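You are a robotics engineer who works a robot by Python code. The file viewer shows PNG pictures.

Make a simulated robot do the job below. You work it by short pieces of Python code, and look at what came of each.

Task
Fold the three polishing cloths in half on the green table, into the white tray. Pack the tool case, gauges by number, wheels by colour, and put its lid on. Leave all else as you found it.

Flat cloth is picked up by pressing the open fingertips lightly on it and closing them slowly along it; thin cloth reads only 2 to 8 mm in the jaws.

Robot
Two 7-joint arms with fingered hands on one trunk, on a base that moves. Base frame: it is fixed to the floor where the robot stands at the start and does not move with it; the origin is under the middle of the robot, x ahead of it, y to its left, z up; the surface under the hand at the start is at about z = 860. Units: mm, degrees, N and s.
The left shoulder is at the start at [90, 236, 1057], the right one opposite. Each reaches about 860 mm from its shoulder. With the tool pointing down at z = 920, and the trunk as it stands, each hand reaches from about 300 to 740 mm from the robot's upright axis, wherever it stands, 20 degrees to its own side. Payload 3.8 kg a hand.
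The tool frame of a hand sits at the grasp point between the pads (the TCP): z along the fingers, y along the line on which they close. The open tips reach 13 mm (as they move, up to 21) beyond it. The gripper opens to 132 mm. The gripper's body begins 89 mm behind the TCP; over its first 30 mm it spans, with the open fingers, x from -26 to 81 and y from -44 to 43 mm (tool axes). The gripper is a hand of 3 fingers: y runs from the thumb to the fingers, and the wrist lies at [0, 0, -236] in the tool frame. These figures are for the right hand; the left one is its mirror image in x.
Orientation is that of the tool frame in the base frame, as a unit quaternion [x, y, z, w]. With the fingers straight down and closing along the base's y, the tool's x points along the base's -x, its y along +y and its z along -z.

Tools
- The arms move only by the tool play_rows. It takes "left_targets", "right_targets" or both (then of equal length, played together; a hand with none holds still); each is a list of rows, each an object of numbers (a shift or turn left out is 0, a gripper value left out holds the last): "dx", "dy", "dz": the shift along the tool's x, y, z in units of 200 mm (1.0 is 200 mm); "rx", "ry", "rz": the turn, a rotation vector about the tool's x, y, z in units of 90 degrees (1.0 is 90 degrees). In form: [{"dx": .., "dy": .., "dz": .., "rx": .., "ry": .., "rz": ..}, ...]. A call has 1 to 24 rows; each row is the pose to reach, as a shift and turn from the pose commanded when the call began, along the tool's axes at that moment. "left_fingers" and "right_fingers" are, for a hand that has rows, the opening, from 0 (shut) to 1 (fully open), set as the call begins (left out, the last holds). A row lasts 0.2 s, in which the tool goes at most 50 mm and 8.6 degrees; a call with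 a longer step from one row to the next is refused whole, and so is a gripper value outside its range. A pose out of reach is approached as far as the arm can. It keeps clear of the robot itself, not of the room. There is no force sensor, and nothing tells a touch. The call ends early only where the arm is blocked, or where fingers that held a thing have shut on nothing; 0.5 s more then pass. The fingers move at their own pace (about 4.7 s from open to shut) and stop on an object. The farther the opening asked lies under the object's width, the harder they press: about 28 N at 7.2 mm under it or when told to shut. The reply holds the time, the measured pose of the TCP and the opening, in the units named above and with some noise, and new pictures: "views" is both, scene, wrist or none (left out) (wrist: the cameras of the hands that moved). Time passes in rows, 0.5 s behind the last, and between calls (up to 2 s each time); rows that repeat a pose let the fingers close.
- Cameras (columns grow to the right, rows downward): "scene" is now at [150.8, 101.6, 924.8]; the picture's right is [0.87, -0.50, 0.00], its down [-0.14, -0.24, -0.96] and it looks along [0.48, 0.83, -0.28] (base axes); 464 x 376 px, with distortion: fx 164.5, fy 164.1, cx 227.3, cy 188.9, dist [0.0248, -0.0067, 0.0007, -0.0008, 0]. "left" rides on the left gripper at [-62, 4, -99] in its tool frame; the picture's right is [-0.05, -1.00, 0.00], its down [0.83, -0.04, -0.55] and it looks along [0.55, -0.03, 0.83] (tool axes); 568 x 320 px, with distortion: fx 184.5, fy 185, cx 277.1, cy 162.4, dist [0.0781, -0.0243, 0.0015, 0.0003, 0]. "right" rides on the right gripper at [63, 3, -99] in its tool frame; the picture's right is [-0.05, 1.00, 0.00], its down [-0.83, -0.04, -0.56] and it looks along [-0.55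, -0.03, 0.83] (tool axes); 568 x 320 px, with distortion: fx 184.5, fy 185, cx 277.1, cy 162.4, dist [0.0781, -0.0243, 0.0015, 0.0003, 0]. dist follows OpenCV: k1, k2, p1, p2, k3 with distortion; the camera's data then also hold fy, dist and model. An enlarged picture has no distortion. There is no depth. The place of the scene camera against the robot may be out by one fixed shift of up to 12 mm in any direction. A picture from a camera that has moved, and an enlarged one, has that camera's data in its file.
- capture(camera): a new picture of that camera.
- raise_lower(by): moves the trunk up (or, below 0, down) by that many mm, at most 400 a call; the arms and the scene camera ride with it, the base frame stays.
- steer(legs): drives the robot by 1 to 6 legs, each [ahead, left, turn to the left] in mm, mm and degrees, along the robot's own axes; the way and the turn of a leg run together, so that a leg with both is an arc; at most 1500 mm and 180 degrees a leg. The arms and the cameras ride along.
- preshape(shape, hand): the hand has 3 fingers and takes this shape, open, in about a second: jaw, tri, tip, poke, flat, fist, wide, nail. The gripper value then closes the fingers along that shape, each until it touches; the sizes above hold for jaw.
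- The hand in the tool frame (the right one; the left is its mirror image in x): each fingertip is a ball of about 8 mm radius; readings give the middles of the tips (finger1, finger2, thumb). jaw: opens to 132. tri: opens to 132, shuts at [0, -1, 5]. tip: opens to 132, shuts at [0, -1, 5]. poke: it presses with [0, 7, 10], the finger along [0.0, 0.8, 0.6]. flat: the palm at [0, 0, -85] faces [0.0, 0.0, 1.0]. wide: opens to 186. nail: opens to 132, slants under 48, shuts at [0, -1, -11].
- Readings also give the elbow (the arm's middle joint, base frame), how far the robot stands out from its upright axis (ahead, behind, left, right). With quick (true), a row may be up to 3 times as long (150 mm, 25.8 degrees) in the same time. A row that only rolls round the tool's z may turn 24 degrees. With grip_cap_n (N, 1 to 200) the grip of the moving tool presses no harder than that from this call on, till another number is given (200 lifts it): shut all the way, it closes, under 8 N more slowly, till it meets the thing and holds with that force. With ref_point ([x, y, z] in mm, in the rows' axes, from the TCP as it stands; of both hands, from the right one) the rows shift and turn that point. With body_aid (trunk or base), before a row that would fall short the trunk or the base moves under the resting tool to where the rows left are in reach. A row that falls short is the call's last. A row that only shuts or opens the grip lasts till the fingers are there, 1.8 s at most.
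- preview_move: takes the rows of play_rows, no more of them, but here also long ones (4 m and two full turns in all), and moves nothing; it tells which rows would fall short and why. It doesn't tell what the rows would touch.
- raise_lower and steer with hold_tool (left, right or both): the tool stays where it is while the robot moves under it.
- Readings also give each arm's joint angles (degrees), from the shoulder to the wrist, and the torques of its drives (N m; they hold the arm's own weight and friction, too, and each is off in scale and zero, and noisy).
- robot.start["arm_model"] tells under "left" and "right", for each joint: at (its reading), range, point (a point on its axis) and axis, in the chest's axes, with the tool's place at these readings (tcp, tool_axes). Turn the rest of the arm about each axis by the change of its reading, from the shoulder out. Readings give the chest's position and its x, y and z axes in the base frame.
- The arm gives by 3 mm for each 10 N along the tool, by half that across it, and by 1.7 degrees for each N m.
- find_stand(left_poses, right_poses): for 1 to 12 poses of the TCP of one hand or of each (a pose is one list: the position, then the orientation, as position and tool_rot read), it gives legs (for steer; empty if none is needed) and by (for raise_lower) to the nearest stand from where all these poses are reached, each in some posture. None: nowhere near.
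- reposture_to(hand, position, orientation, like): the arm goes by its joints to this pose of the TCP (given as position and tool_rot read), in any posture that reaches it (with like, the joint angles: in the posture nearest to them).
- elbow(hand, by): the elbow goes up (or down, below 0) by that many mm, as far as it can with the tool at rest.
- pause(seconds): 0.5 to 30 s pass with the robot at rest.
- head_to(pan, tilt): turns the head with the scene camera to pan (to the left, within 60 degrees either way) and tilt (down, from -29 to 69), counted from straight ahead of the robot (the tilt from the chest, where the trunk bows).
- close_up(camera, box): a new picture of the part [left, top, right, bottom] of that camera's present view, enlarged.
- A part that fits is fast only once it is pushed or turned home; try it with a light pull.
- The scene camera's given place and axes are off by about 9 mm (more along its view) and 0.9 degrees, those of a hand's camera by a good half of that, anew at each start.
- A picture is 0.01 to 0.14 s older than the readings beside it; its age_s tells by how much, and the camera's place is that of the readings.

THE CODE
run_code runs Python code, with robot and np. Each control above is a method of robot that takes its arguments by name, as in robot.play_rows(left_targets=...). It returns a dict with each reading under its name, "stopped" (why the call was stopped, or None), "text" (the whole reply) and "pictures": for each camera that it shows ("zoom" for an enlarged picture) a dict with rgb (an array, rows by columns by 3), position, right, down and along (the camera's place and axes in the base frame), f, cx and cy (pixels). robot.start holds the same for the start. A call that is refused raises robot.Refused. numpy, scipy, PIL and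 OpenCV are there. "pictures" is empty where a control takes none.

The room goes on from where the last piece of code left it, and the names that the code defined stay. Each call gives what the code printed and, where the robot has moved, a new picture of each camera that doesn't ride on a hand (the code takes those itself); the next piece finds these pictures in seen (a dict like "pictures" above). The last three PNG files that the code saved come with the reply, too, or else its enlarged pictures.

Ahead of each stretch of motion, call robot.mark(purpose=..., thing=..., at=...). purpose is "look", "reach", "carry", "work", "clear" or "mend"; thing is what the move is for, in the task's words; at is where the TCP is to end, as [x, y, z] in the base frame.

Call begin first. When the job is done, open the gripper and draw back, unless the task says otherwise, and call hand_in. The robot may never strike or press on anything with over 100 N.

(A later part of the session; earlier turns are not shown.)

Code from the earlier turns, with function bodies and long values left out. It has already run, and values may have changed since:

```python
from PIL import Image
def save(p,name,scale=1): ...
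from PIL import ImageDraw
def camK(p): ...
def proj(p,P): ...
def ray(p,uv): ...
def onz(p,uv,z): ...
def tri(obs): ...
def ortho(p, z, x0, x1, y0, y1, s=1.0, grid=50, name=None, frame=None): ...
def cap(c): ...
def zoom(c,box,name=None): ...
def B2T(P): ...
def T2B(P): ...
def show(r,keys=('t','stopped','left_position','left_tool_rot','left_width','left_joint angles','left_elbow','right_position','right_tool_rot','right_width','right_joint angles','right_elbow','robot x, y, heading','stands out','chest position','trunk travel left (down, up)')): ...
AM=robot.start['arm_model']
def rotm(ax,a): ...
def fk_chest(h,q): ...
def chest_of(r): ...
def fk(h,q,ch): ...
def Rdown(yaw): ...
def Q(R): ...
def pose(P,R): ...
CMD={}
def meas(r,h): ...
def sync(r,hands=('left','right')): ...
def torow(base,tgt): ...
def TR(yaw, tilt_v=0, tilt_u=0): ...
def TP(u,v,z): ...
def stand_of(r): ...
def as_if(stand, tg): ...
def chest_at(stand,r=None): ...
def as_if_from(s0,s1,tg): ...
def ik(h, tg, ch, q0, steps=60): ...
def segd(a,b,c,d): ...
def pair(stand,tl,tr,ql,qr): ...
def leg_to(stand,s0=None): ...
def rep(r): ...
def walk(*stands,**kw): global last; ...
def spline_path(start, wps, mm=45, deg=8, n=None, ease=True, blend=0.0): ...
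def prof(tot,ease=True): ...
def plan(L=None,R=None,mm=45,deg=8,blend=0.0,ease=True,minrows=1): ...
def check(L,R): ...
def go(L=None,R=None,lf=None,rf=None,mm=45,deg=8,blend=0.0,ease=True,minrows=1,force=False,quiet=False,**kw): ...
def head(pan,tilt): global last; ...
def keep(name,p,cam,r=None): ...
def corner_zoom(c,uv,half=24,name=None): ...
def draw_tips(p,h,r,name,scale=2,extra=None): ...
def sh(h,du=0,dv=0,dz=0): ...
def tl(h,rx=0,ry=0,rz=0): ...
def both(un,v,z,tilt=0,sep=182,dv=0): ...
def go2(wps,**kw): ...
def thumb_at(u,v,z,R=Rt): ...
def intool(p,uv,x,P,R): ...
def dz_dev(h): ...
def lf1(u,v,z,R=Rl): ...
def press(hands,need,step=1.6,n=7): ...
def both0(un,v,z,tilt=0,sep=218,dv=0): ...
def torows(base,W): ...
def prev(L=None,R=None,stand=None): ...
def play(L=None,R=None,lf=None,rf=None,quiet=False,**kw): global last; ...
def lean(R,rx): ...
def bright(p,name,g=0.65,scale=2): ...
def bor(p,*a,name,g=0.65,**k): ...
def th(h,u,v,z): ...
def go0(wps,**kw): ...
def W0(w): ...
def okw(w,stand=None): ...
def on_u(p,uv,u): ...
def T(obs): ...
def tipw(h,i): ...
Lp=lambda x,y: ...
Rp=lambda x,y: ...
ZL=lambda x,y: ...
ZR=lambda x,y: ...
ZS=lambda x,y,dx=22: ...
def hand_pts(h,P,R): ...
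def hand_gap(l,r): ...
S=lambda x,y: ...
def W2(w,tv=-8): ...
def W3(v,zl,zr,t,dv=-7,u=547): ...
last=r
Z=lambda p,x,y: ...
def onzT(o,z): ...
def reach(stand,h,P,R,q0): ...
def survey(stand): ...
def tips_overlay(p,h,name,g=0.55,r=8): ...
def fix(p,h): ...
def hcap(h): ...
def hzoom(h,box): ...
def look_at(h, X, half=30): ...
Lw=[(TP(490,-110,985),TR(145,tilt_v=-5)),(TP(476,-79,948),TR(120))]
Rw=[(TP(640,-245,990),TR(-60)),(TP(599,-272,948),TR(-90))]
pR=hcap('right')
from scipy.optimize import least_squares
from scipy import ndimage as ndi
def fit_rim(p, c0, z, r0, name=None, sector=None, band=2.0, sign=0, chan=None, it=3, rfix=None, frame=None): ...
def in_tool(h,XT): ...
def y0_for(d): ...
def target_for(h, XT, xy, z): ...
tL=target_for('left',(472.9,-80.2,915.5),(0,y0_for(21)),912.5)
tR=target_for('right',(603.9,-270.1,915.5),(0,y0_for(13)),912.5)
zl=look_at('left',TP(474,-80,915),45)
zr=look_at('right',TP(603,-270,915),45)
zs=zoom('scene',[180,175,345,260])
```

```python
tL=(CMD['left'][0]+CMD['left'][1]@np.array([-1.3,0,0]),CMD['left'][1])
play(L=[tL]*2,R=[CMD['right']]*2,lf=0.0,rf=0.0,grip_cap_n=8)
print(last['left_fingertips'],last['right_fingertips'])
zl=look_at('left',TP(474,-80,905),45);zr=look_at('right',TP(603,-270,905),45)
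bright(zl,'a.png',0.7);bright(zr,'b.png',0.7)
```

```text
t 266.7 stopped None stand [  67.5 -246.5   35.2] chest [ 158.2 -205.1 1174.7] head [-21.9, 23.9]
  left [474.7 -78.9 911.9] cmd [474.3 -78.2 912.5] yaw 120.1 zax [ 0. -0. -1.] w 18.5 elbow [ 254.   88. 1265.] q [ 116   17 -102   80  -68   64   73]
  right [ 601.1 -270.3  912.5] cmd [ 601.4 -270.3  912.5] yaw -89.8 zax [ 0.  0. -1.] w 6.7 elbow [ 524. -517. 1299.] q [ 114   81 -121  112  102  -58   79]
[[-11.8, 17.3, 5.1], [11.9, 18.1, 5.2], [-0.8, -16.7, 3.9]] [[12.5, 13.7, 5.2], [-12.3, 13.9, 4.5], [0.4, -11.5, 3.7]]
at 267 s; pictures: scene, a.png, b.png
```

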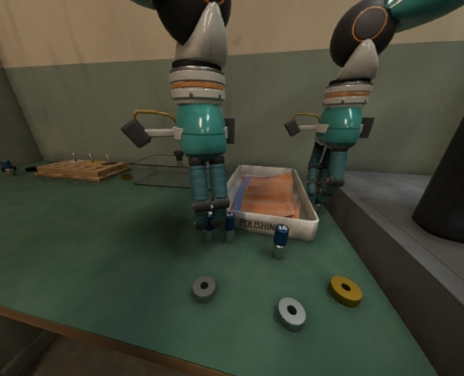

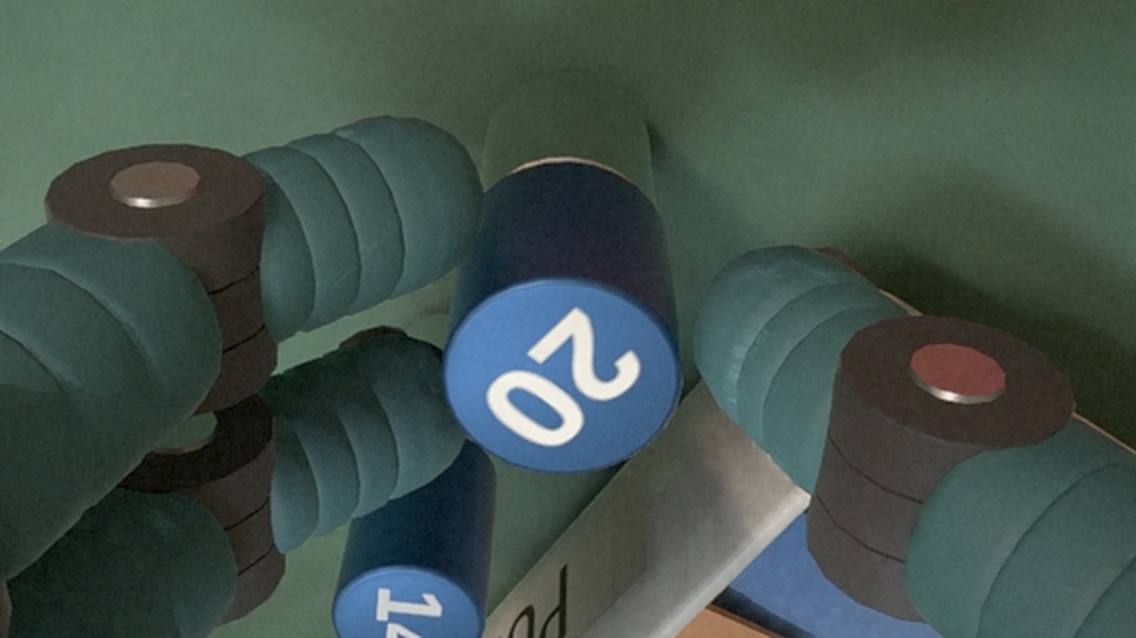

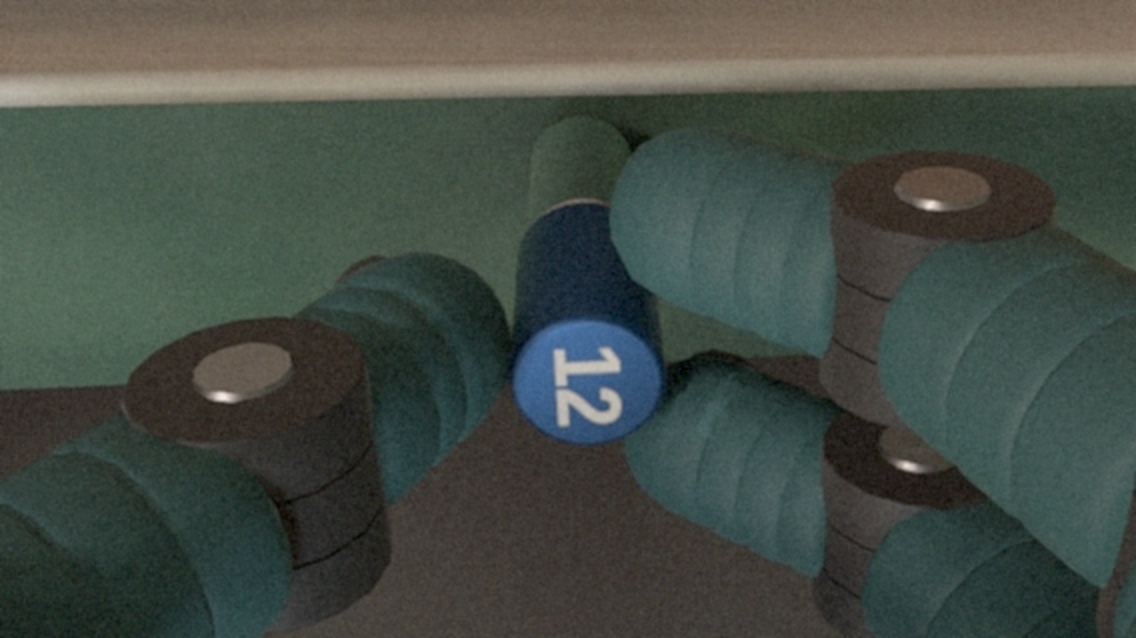

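```python
r=robot.capture(camera='left');print({k:r.get(k) for k in ('t','left_width','right_width','left_fingertips','right_fingertips')})
if 'left_position' in r: last=r
zl=look_at('left',TP(474,-80,905),45);zr=look_at('right',TP(603,-270,905),45)
bright(zl,'a.png',0.7);bright(zr,'b.png',0.7)
zs=zoom('scene',[180,175,345,260]);bright(zs,'c.png',0.7)
```

```text
{'t': None, 'left_width': None, 'right_width': None, 'left_fingertips': None, 'right_fingertips': None}
at 267 s; pictures: a.png, b.png, c.png
```

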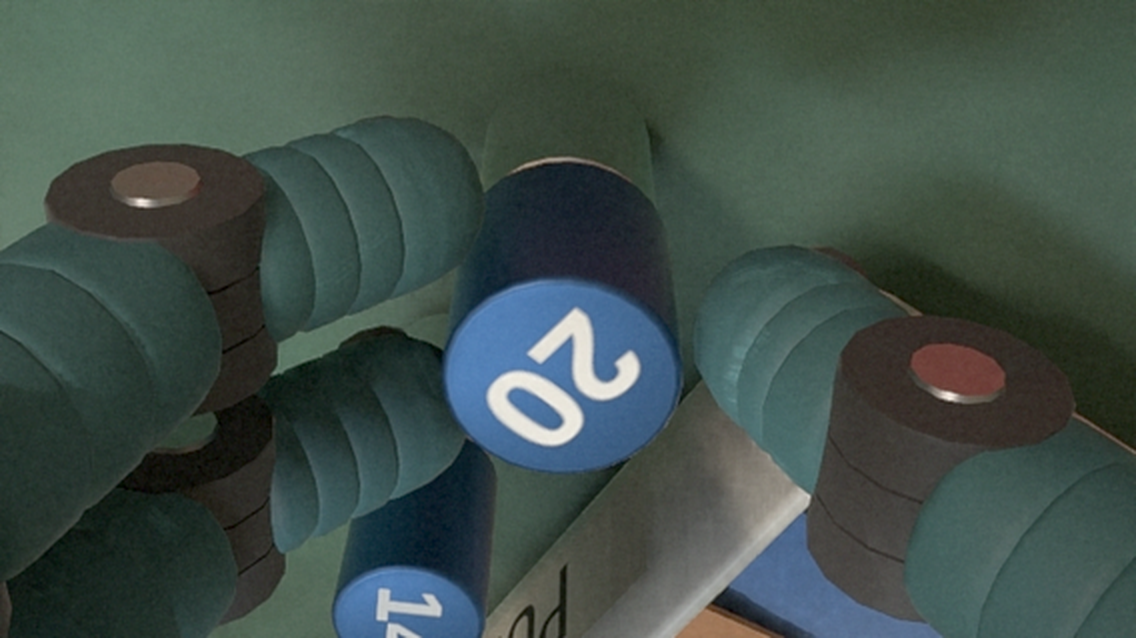

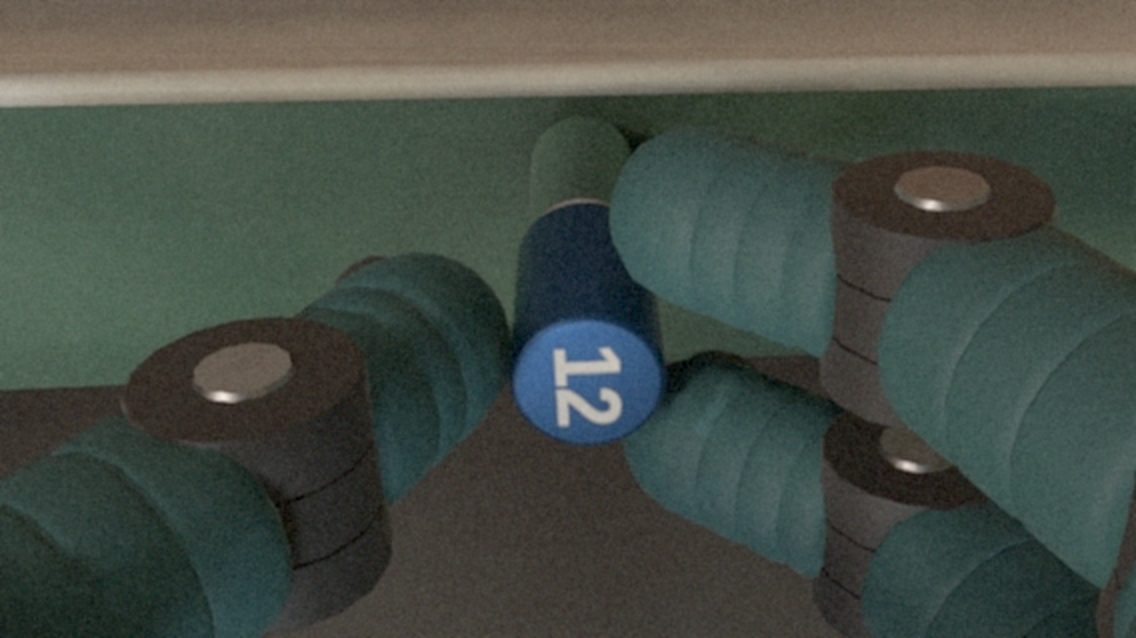

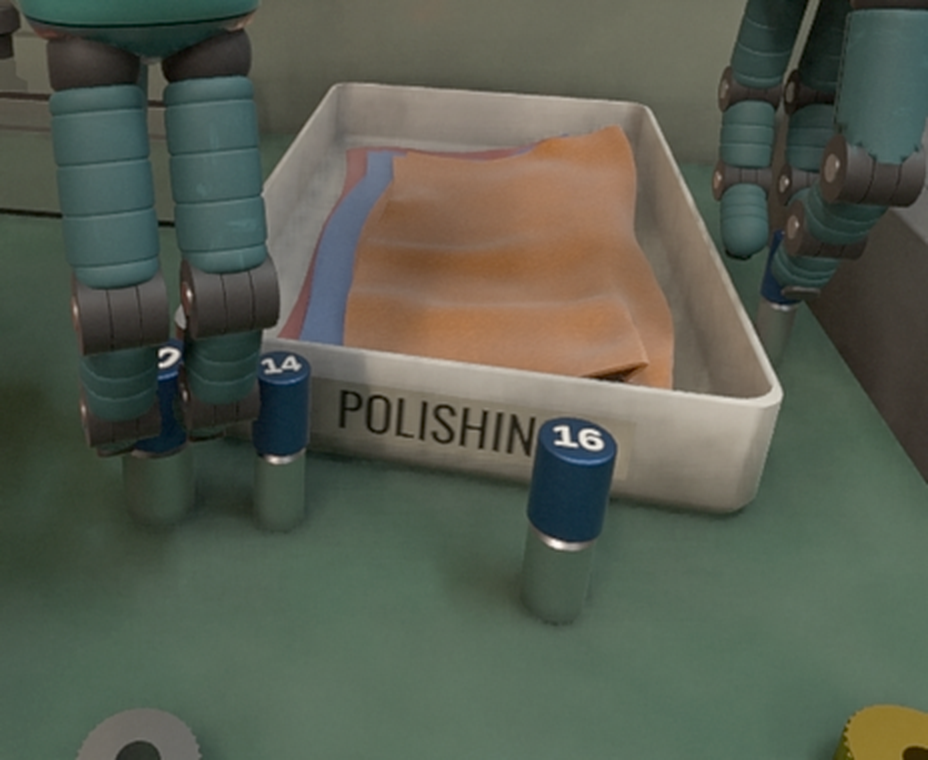

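```python
S1=(168,372,10)
def as_now(stand,P,R): return as_if(stand,(TP(*P),R))
robot.mark(purpose='carry',thing='gauges 12 and 20',at=[float(x) for x in TP(686,522,960)])
Rc=as_now(S1,(665,505,1010),TR(-90));Lc=as_now(S1,(490,672,1010),TR(120))
print(B2T(Rc[0]),B2T(Lc[0]))
Lw=[sh('left',dz=25),sh('left',dz=70,du=-8,dv=10),Lc]
Rw=[sh('right',dz=25),sh('right',dz=75),(TP(560,-150,1015),TR(-80)),Rc]
PL,PR=plan(Lw,Rw,mm=40,blend=0.6)
print(len(PL),check(PL,PR),min(hand_gap(a,b) for a,b in zip(PL,PR)))
qL=np.array(last['left_joint angles']);qR=np.array(last['right_joint angles']);ch=chest_at(stand_of(last))
for a,b in zip(PL,PR): qL,e1,p1=ik('left',a,ch,qL);qR,e2,p2=ik('right',b,ch,qR)
ch1=chest_at(S1)
for h,q,t in (('left',qL,(TP(490,672,1010),TR(120))),('right',qR,(TP(665,505,1010),TR(-90)))):
    q,e,pts=ik(h,t,ch1,q);print(h,q.round(0),'elbow at S1',pts[3].round(0))
```

```text
[ 460.6   85.5 1010. ] [ 231.1  162.1 1010. ]
13 (True, ['every row is in reach']) 108.6907717734079
left [ 126.   81. -113.  125.  -71.   70.   80.] elbow at S1 [ 286.  870. 1339.]
right [ 121.   23. -102.   65.  122.  -76.   69.] elbow at S1 [ 536.  241. 1302.]
at 267 s; pictures: scene
```

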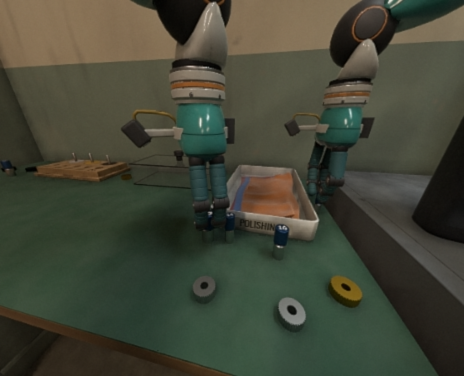

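```python
def ik_el(h,tg,ch,q0,dirv,steps=150,gain=0.6):
    # IK, pushing the elbow along table direction dirv in the null space
    q=np.array(q0,float);lim=np.array(AM[h]['range']);c,C=ch;dv=C.T@TP(*dirv)
    best=None
    for it in range(steps):
        q,e,pts=ik(h,tg,ch,q,steps=25)
        if e<1: best=(q.copy(),e,pts)
        elif best is not None: break
        p,R,pt,axs=fk_chest(h,q);J=np.vstack([np.cross(axs,p-pt).T,200*axs.T]);n=np.linalg.svd(J)[2][-1]
        Je=np.zeros((3,7));Je[:,:3]=np.cross(axs[:3],pt[3]-pt[:3]).T;g=dv@Je@n
        if abs(g)<3: break
        qn=q+np.sign(g)*n*2.0
        if ((qn<lim[:,0]+4)|(qn>lim[:,1]-4)).any(): break
        q=qn
    return best if best is not None else (q,e,pts)
for st in [(168,372,10),(168,260,0)]:
    print(st);ch=chest_at(st)
    for name,P,y in [('g18',(631,634,912),120),('b690',(690,640,877),200),('b665',(670,720,877),270),('b665',(670,720,877),180),('wait',(540,660,1000),120),('h18',(686,398,920),90),('black',(740,369,950),150)]:
        q,e,pts=ik('left',(TP(*P),TR(y)),ch,np.array([116,30,-100,70,-68,70,y-50.]),steps=100)
        q2,e2,p2=ik_el('left',(TP(*P),TR(y)),ch,q,(0,-1,0.3))
        print(' ',name,y,'e %.0f'%e,pts[3].round(0),'-> e %.0f'%e2,p2[3].round(0),q2.round(0))
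```

```text
(168, 372, 10)
  g18 120 e 0 [ 414.  797. 1274.] -> e 0 [ 427.  713. 1352.] [ 129.   41. -143.   92.  -41.   43.   56.]
  b690 200 e 0 [ 445.  764. 1232.] -> e 0 [ 459.  689. 1297.] [ 120.   33. -143.   73.  -32.   47.  126.]
  b665 270 e 48 [ 438.  771. 1251.] -> e 48 [ 438.  771. 1251.] [ 108.   47. -132.   60.  -33.   61.  171.]
  b665 180 e 0 [ 413.  811. 1236.] -> e 0 [ 436.  748. 1298.] [ 118.   44. -142.   76.  -39.   47.  101.]
  wait 120 e 0 [ 330.  852. 1328.] -> e 0 [ 331.  781. 1413.] [ 145.   61. -143.  114.  -53.   50.   66.]
  h18 90 e 0 [ 484.  602. 1241.] -> e 0 [ 454.  516. 1304.] [ 131.    4. -143.   60.  -13.   55.   29.]
  black 150 e 1 [ 463.  484. 1190.] -> e 1 [ 463.  484. 1190.] [109.  -6. -91.  11. -70.  87.  88.]
(168, 260, 0)
  g18 120 e 0 [ 387.  748. 1278.] -> e 0 [ 406.  707. 1331.] [ 125.   72. -143.   98.  -59.   49.   54.]
  b690 200 e 0 [ 433.  718. 1245.] -> e 0 [ 456.  669. 1298.] [ 116.   61. -143.   80.  -46.   48.  122.]
  b665 270 e 21 [ 432.  711. 1272.] -> e 21 [ 432.  711. 1272.] [ 109.   69. -139.   69.  -40.   55.  171.]
  b665 180 e 0 [ 402.  746. 1244.] -> e 0 [ 427.  709. 1288.] [ 113.   70. -142.   76.  -47.   50.   92.]
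  wait 120 e 0 [ 278.  791. 1297.] -> e 0 [ 280.  780. 1324.] [ 144.   98. -142.  115.  -73.   71.   60.]
  h18 90 e 0 [ 500.  601. 1274.] -> e 0 [ 489.  514. 1349.] [ 130.   35. -142.   86.  -34.   45.   35.]
  black 150 e 0 [ 516.  551. 1263.] -> e 0 [ 499.  477. 1328.] [ 127.   27. -142.   66.  -25.   57.   87.]
at 267 s; pictures: none, as the robot has not moved
```

```python
S2=(160,135,0)
robot.mark(purpose='carry',thing='gauges 20 and 12',at=[float(x) for x in TP(686,356,975)])
Rc=as_now(S2,(500,-70,1010),TR(-90));Lc=as_now(S2,(650,335,1005),TR(100))
print(B2T(Rc[0]),B2T(Lc[0]))
Lw=[sh('left',dz=25),sh('left',dz=70,du=-8,dv=15),Lc]
Rw=[sh('right',dz=25),sh('right',dz=75),Rc]
go(L=Lw,R=Rw,mm=40,blend=0.6)
if last['left_width']>12 and last['right_width']>3 and not last['stopped']:
    r=walk(S2);print([x for x in r['text'].split('\n') if 'short' in x or 'bump' in x])
    pS=cap('scene');save(pS,'s.png',2)
    pL=hcap('left');bright(pL,'l.png',0.7)
```

```text
[ 463.5 -218.  1010. ] [ 352.6  199.4 1005. ]
t 269.4 stopped None stand [  67.5 -246.5   35.2] chest [ 158.6 -205.1 1174.3] head [-21.9, 23.9]
  left [ 352.2  199.3 1003.4] cmd [ 352.6  199.4 1005. ] yaw 134.9 zax [ 0. -0. -1.] w 0.0 elbow [  66.  246. 1320.] q [ 118   63 -106   97  -67   72   59]
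  right [ 462.7 -218.2 1009.4] cmd [ 463.5 -218.  1010. ] yaw -55.1 zax [ 0.  0. -1.] w 1.5 elbow [ 508. -495. 1350.] q [ 129   77 -112  132  109  -68   70]
at 269 s; pictures: scene
```

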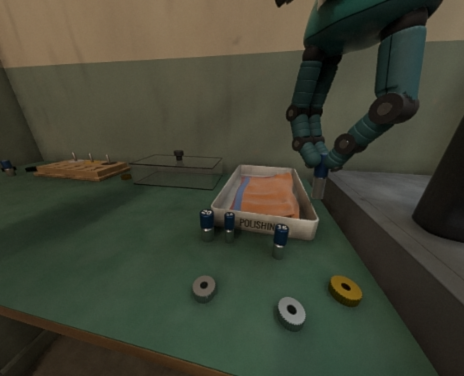

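```python
print(last['text'][:1500])
print(last['left_fingertips'],last['right_fingertips'])
zr=hzoom('right',[205,85,365,185]);bright(zr,'a.png',0.6)
zs=zoom('scene',[280,125,370,205]);bright(zs,'b.png',0.6)
zs=zoom('scene',[185,185,265,250]);bright(zs,'c.png',0.7)
```

```text
t: 269.4
left_position: [243.5, 323.2, 1003.4]
left_tool_rot: [0.982, -0.187, 0.002, 0.0]
left_width: 0.0
left_shape: jaw
left_fingertips: [[-12.1, 3.6, 4.1], [12.1, 5.7, 5.3], [0.3, -3.1, 4.2]]
left_joint angles: [118.1, 62.9, -106.5, 96.8, -66.8, 72.0, 59.4]
left_joint torques: [15.57, 2.34, 4.06, -2.93, -0.15, 0.12, 0.06]
left_elbow: [-37.1, 252.0, 1320.1]
right_position: [511.3, -15.6, 1009.4]
right_tool_rot: [0.272, 0.962, 0.0, 0.0]
right_width: 1.5
right_shape: jaw
right_fingertips: [[12.0, 6.5, 5.3], [-11.0, 12.5, 6.2], [0.3, -7.2, 4.6]]
right_joint angles: [128.7, 77.2, -111.7, 131.6, 108.9, -67.6, 70.0]
right_joint torques: [9.52, -0.2, 5.8, -2.79, -0.02, -0.01, -0.1]
right_elbow: [662.9, -251.1, 1349.9]
left joints allow a turn about the tool's z of: [230.0, -130.0]
right joints allow a turn about the tool's z of: [110.0, -240.0]
trunk travel left (down, up): [-470.0, 11.0]
robot x, y, heading: [160.2, -199.1, 58.7]
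stands out: [540.0, 280.0, 480.0, 530.0]
chest position: [158.6, -205.1, 1174.3]
chest axes: [[0.5104, 0.8414, -0.1775], [-0.855, 0.5187, 0.0003], [0.0923, 0.1516, 0.9841]]
head pan, tilt: [-21.9, 23.9]
[[-12.1, 3.6, 4.1], [12.1, 5.7, 5.3], [0.3, -3.1, 4.2]] [[12.0, 6.5, 5.3], [-11.0, 12.5, 6.2], [0.3, -7.2, 4.6]]
at 273 s; pictures: a.png, b.png, c.png
```

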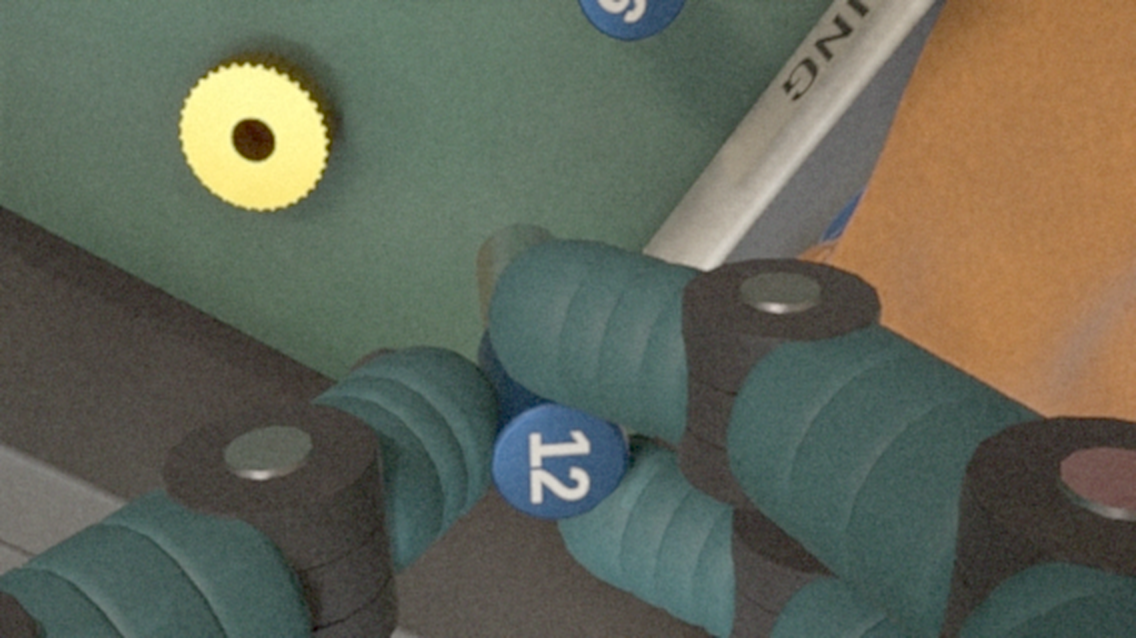

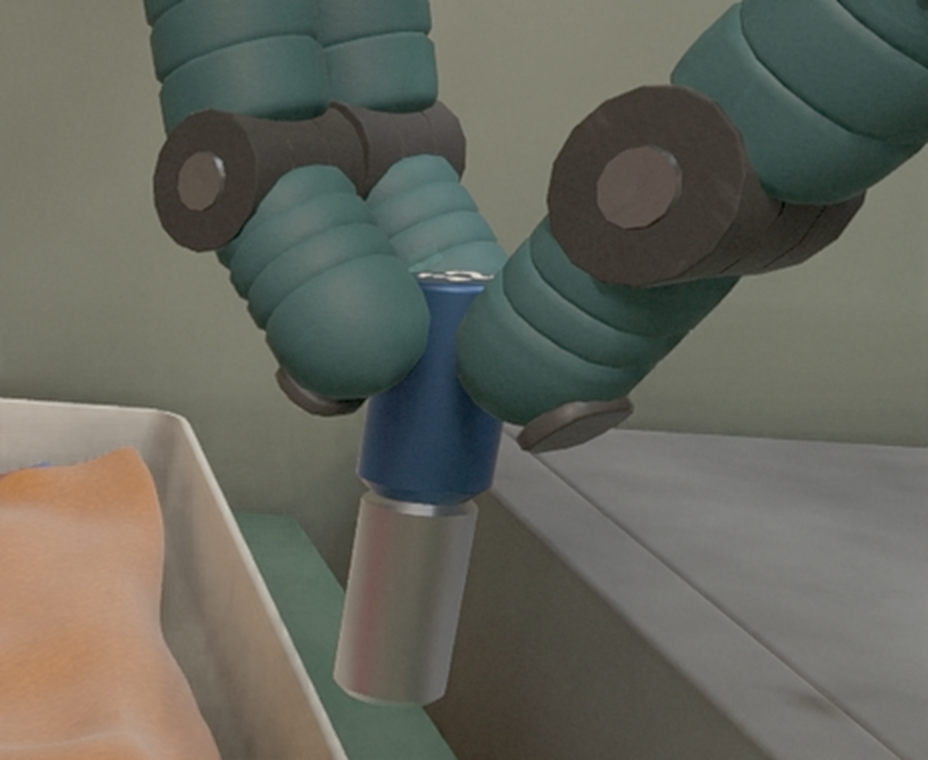

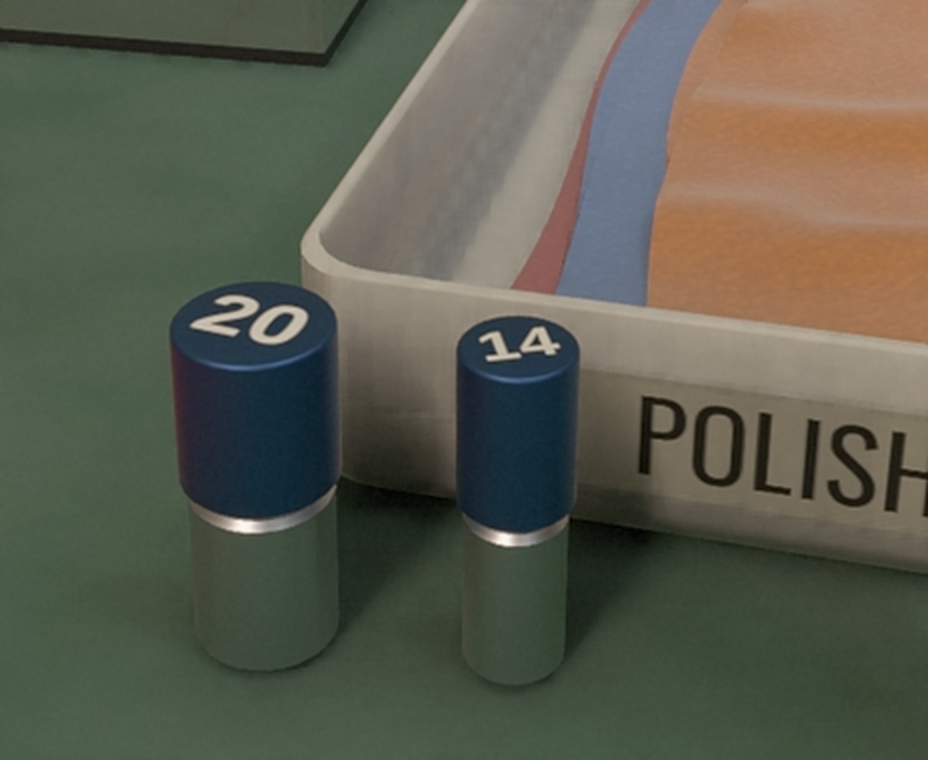

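```python
robot.mark(purpose='mend',thing='gauge 20 (grip it again)',at=[float(x) for x in TP(474.3,-78.2,912.5)])
go(L=[(TP(465,-55,985),TR(122)),(TP(474.5,-78,940),TR(120)),(TP(474.5,-78,912),TR(120))],lf=0.27,mm=35,blend=0.5)
zl=look_at('left',TP(474,-80,915),45)
c,r_,q=fit_rim(zl,(473.5,-79),915.5,10.2,'a.png',band=2.5);print(c.round(1),'dia %.2f'%(2*r_),q,'tool',in_tool('left',c).round(1),last['left_fingertips'])
```

```text
t 275.4 stopped None stand [  67.5 -246.5   35.2] chest [ 158.3 -204.8 1174.2] head [-21.9, 23.9]
  left [474.  -78.7 911.1] cmd [474.5 -78.  912. ] yaw 119.8 zax [ 0.  0. -1.] w 35.9 elbow [ 255.   88. 1266.] q [ 117   17 -103   80  -68   64   73]
  right [ 462.8 -217.8 1009.5] cmd [ 463.5 -218.  1010. ] yaw -55.1 zax [-0.  0. -1.] w 0.4 elbow [ 507. -495. 1350.] q [ 129   77 -112  132  109  -68   70]
[473.6 -78.3 915.5] dia 20.66 0.7222222222222222 tool [-0.6  0.1 -4.4] [[-12.1, 26.6, 4.9], [12.5, 26.2, 4.5], [-1.0, -25.8, 3.9]]
at 275 s; pictures: scene, a.png
```

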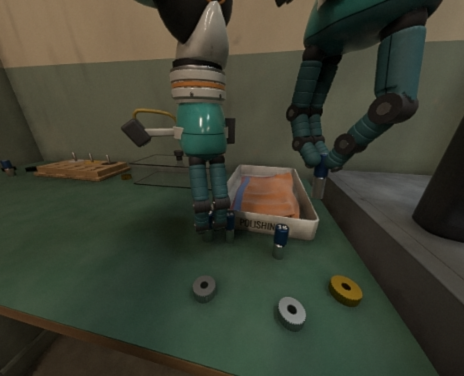

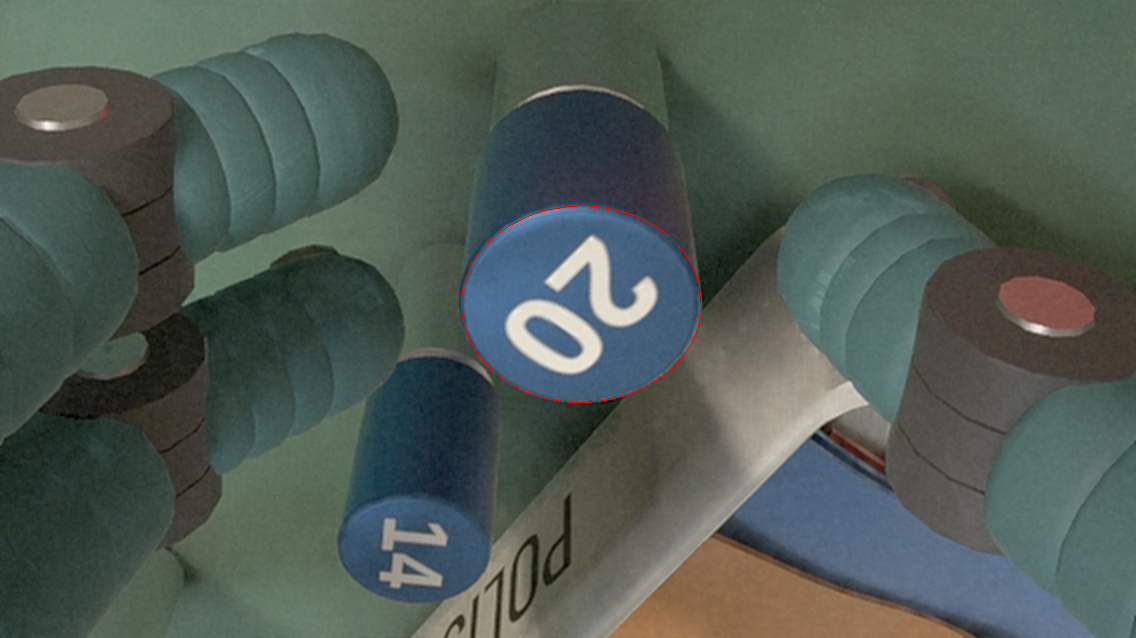

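```python
def grip(h,cap_n=8,extra=4,shift=None):
    key='L' if h=='left' else 'R';fk='lf' if h=='left' else 'rf'
    t=CMD[h] if shift is None else (CMD[h][0]+CMD[h][1]@np.array(shift,float),CMD[h][1])
    play(**{key:[t]*extra,fk:0.0},grip_cap_n=cap_n,quiet=True)
    print(last['t'],h,'w',last[h+'_width'],last[h+'_fingertips'],last['stopped'])
print('right',last['right_fingertips'])
grip('left',10,extra=7,shift=(-0.4,-1.8,0))
print('right',last['right_width'],last['right_fingertips'])
zl=look_at('left',TP(474,-80,905),45);bright(zl,'a.png',0.7)
zr=hzoom('right',[205,85,365,185]);bright(zr,'b.png',0.6)
zs=zoom('scene',[280,125,370,205]);bright(zs,'c.png',0.6)
```

```text
right [[12.0, 6.5, 5.3], [-11.0, 12.5, 6.2], [-0.8, -8.6, 4.1]]
277.2 left w 14.1 [[-12.4, 11.2, 3.6], [12.5, 15.7, 5.4], [-0.4, -15.6, 2.9]] None
right 0.4 [[12.0, 6.5, 5.3], [-11.0, 12.5, 6.2], [-0.8, -8.6, 4.1]]
at 277 s; pictures: scene, a.png, b.png, c.png
```

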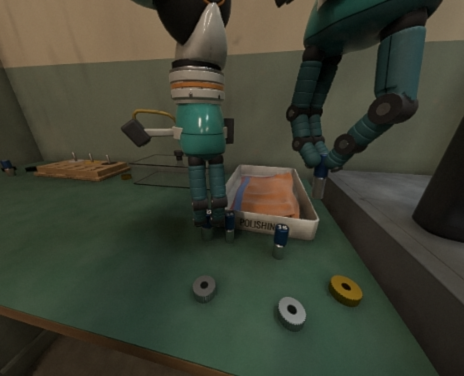

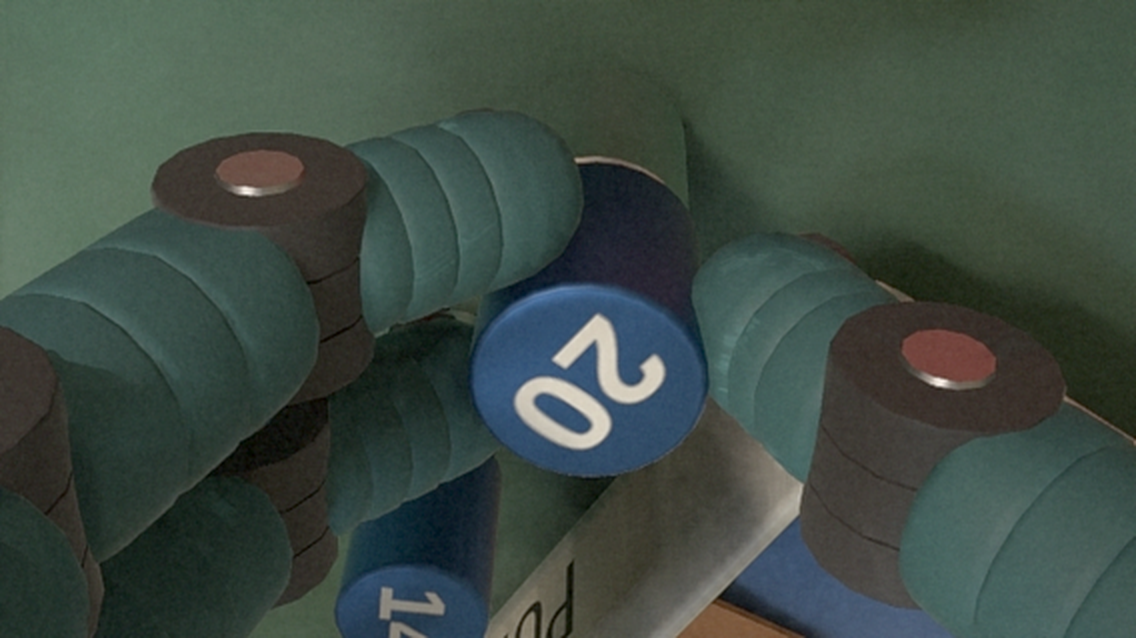

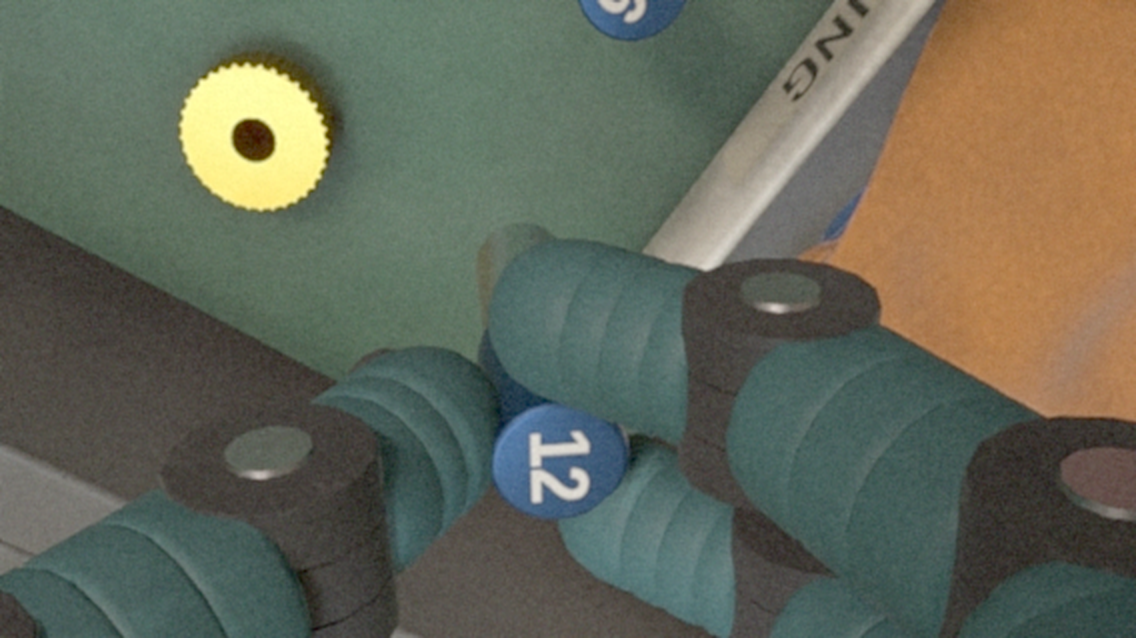

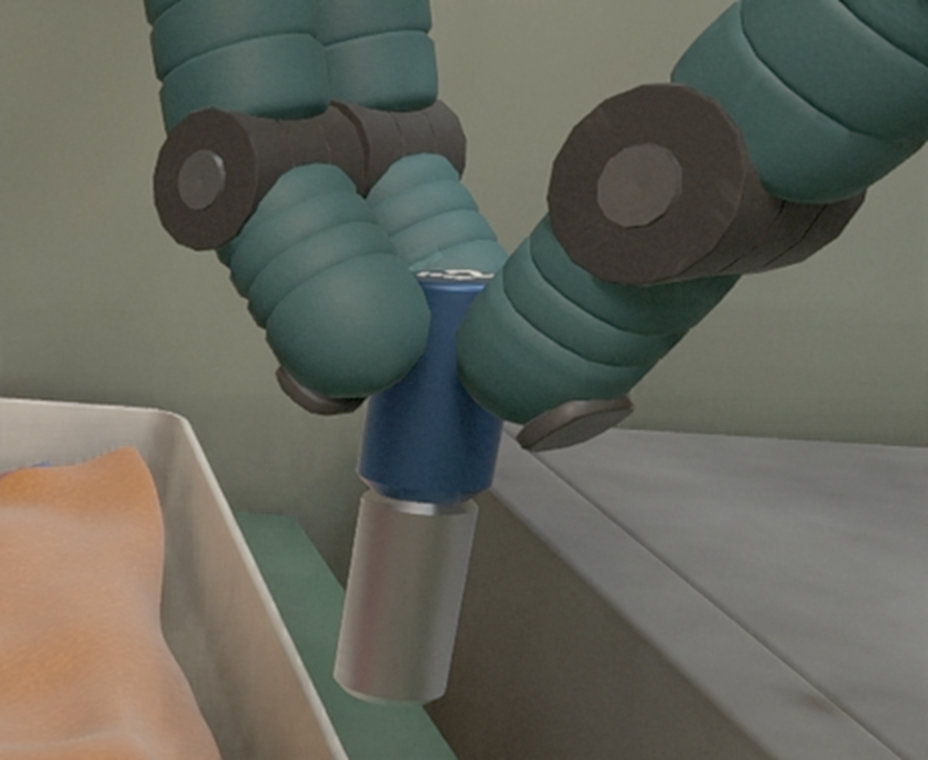

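```python
robot.mark(purpose='carry',thing='gauges 20 and 12',at=[float(x) for x in TP(686,356,975)])
go(L=[sh('left',dz=25),sh('left',dz=70,du=-8,dv=15),Lc],mm=40,blend=0.6)
if last['left_width']>10 and not last['stopped']:
    r=walk(S2);print([x for x in r['text'].split('\n') if 'short' in x or 'bump' in x])
    pS=cap('scene');save(pS,'s.png',2)
    pL=hcap('left');bright(pL,'l.png',0.7)
```

```text
t 279.8 stopped None stand [  67.5 -246.5   35.2] chest [ 158.2 -205.3 1174.8] head [-21.9, 23.9]
  left [ 352.9  199.5 1003.6] cmd [ 352.6  199.4 1005. ] yaw 135.0 zax [ 0. -0. -1.] w 12.2 elbow [  68.  244. 1322.] q [ 118   62 -107   96  -66   72   59]
  right [ 463.  -218.2 1009.4] cmd [ 463.5 -218.  1010. ] yaw -55.2 zax [-0.  0. -1.] w 0.7 elbow [ 506. -495. 1350.] q [ 128   77 -112  132  109  -68   70]
t 283.5 stopped None stand [165.1 136.2  -1.3] chest [  89.2  182.7 1174.8] head [-21.9, 23.9]
  left [ 655.6  321.6 1004. ] cmd [ 655.6  321.6 1004. ] yaw 98.5 zax [ 0. -0. -1.] w 12.2 elbow [ 454.  527. 1322.] q [ 118   62 -107   97  -66   72   59]
  right [ 495.8  -79.2 1010. ] cmd [ 495.8  -79.2 1010. ] yaw -91.6 zax [-0.  0. -1.] w 0.7 elbow [ 367. -327. 1351.] q [ 128   77 -112  132  109  -68   70]
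[]
at 284 s; pictures: scene, s.png, l.png
```

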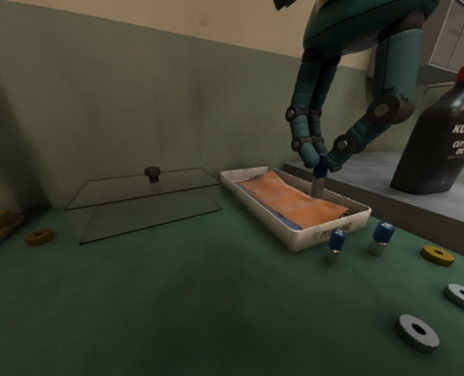

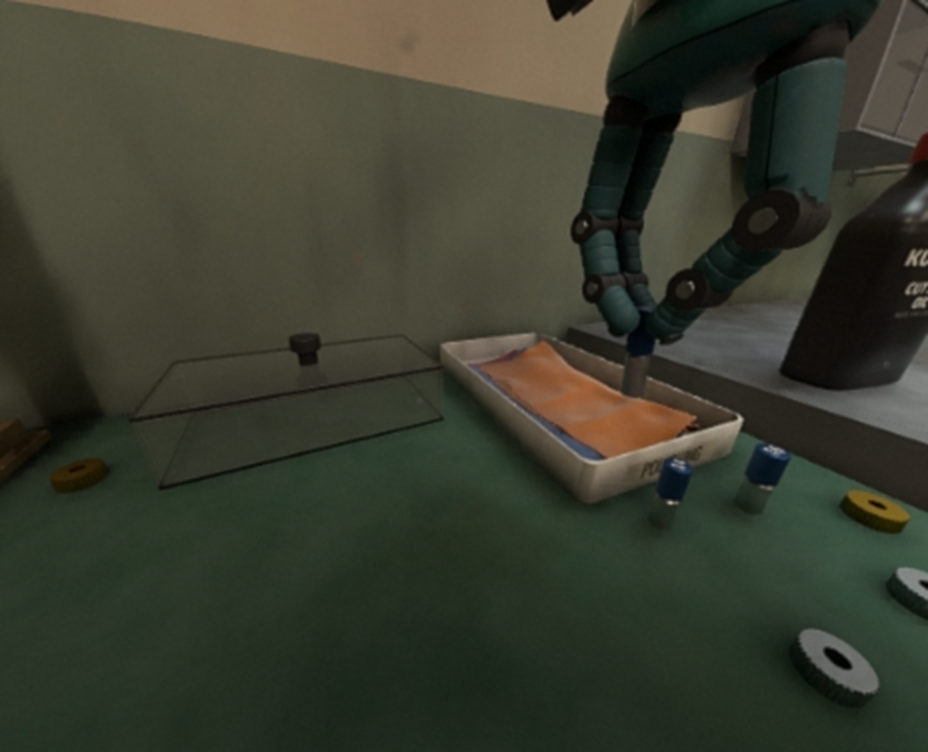

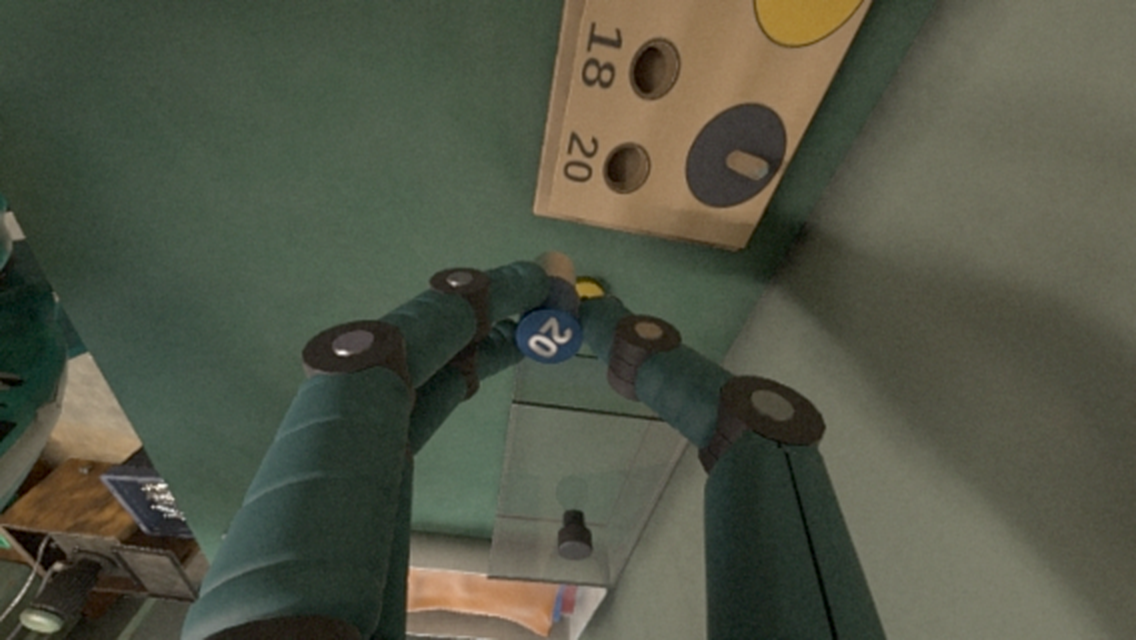

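```python
robot.mark(purpose='look',thing='tool case',at=[float(x) for x in CMD['left'][0]])
head(34,14)
zh=look_at('left',TP(700,365,897),45)
c20,r_,q=fit_rim(zh,onzT((pL,(626/2,167/2)),897),897,12,'a.png',band=2);print('hole20',c20.round(1),2*r_,q)
zg=hzoom('left',[235,115,335,190]);bright(zg,'b.png',0.6)
zs=look_at('scene',CMD['left'][0]+[0,0,-25],32);bright(zs,'c.png',0.6)
```

```text
hole20 [687.5 354.6 897. ] 24.397746872088007 1.0
at 285 s; pictures: scene, a.png, b.png, c.png
```

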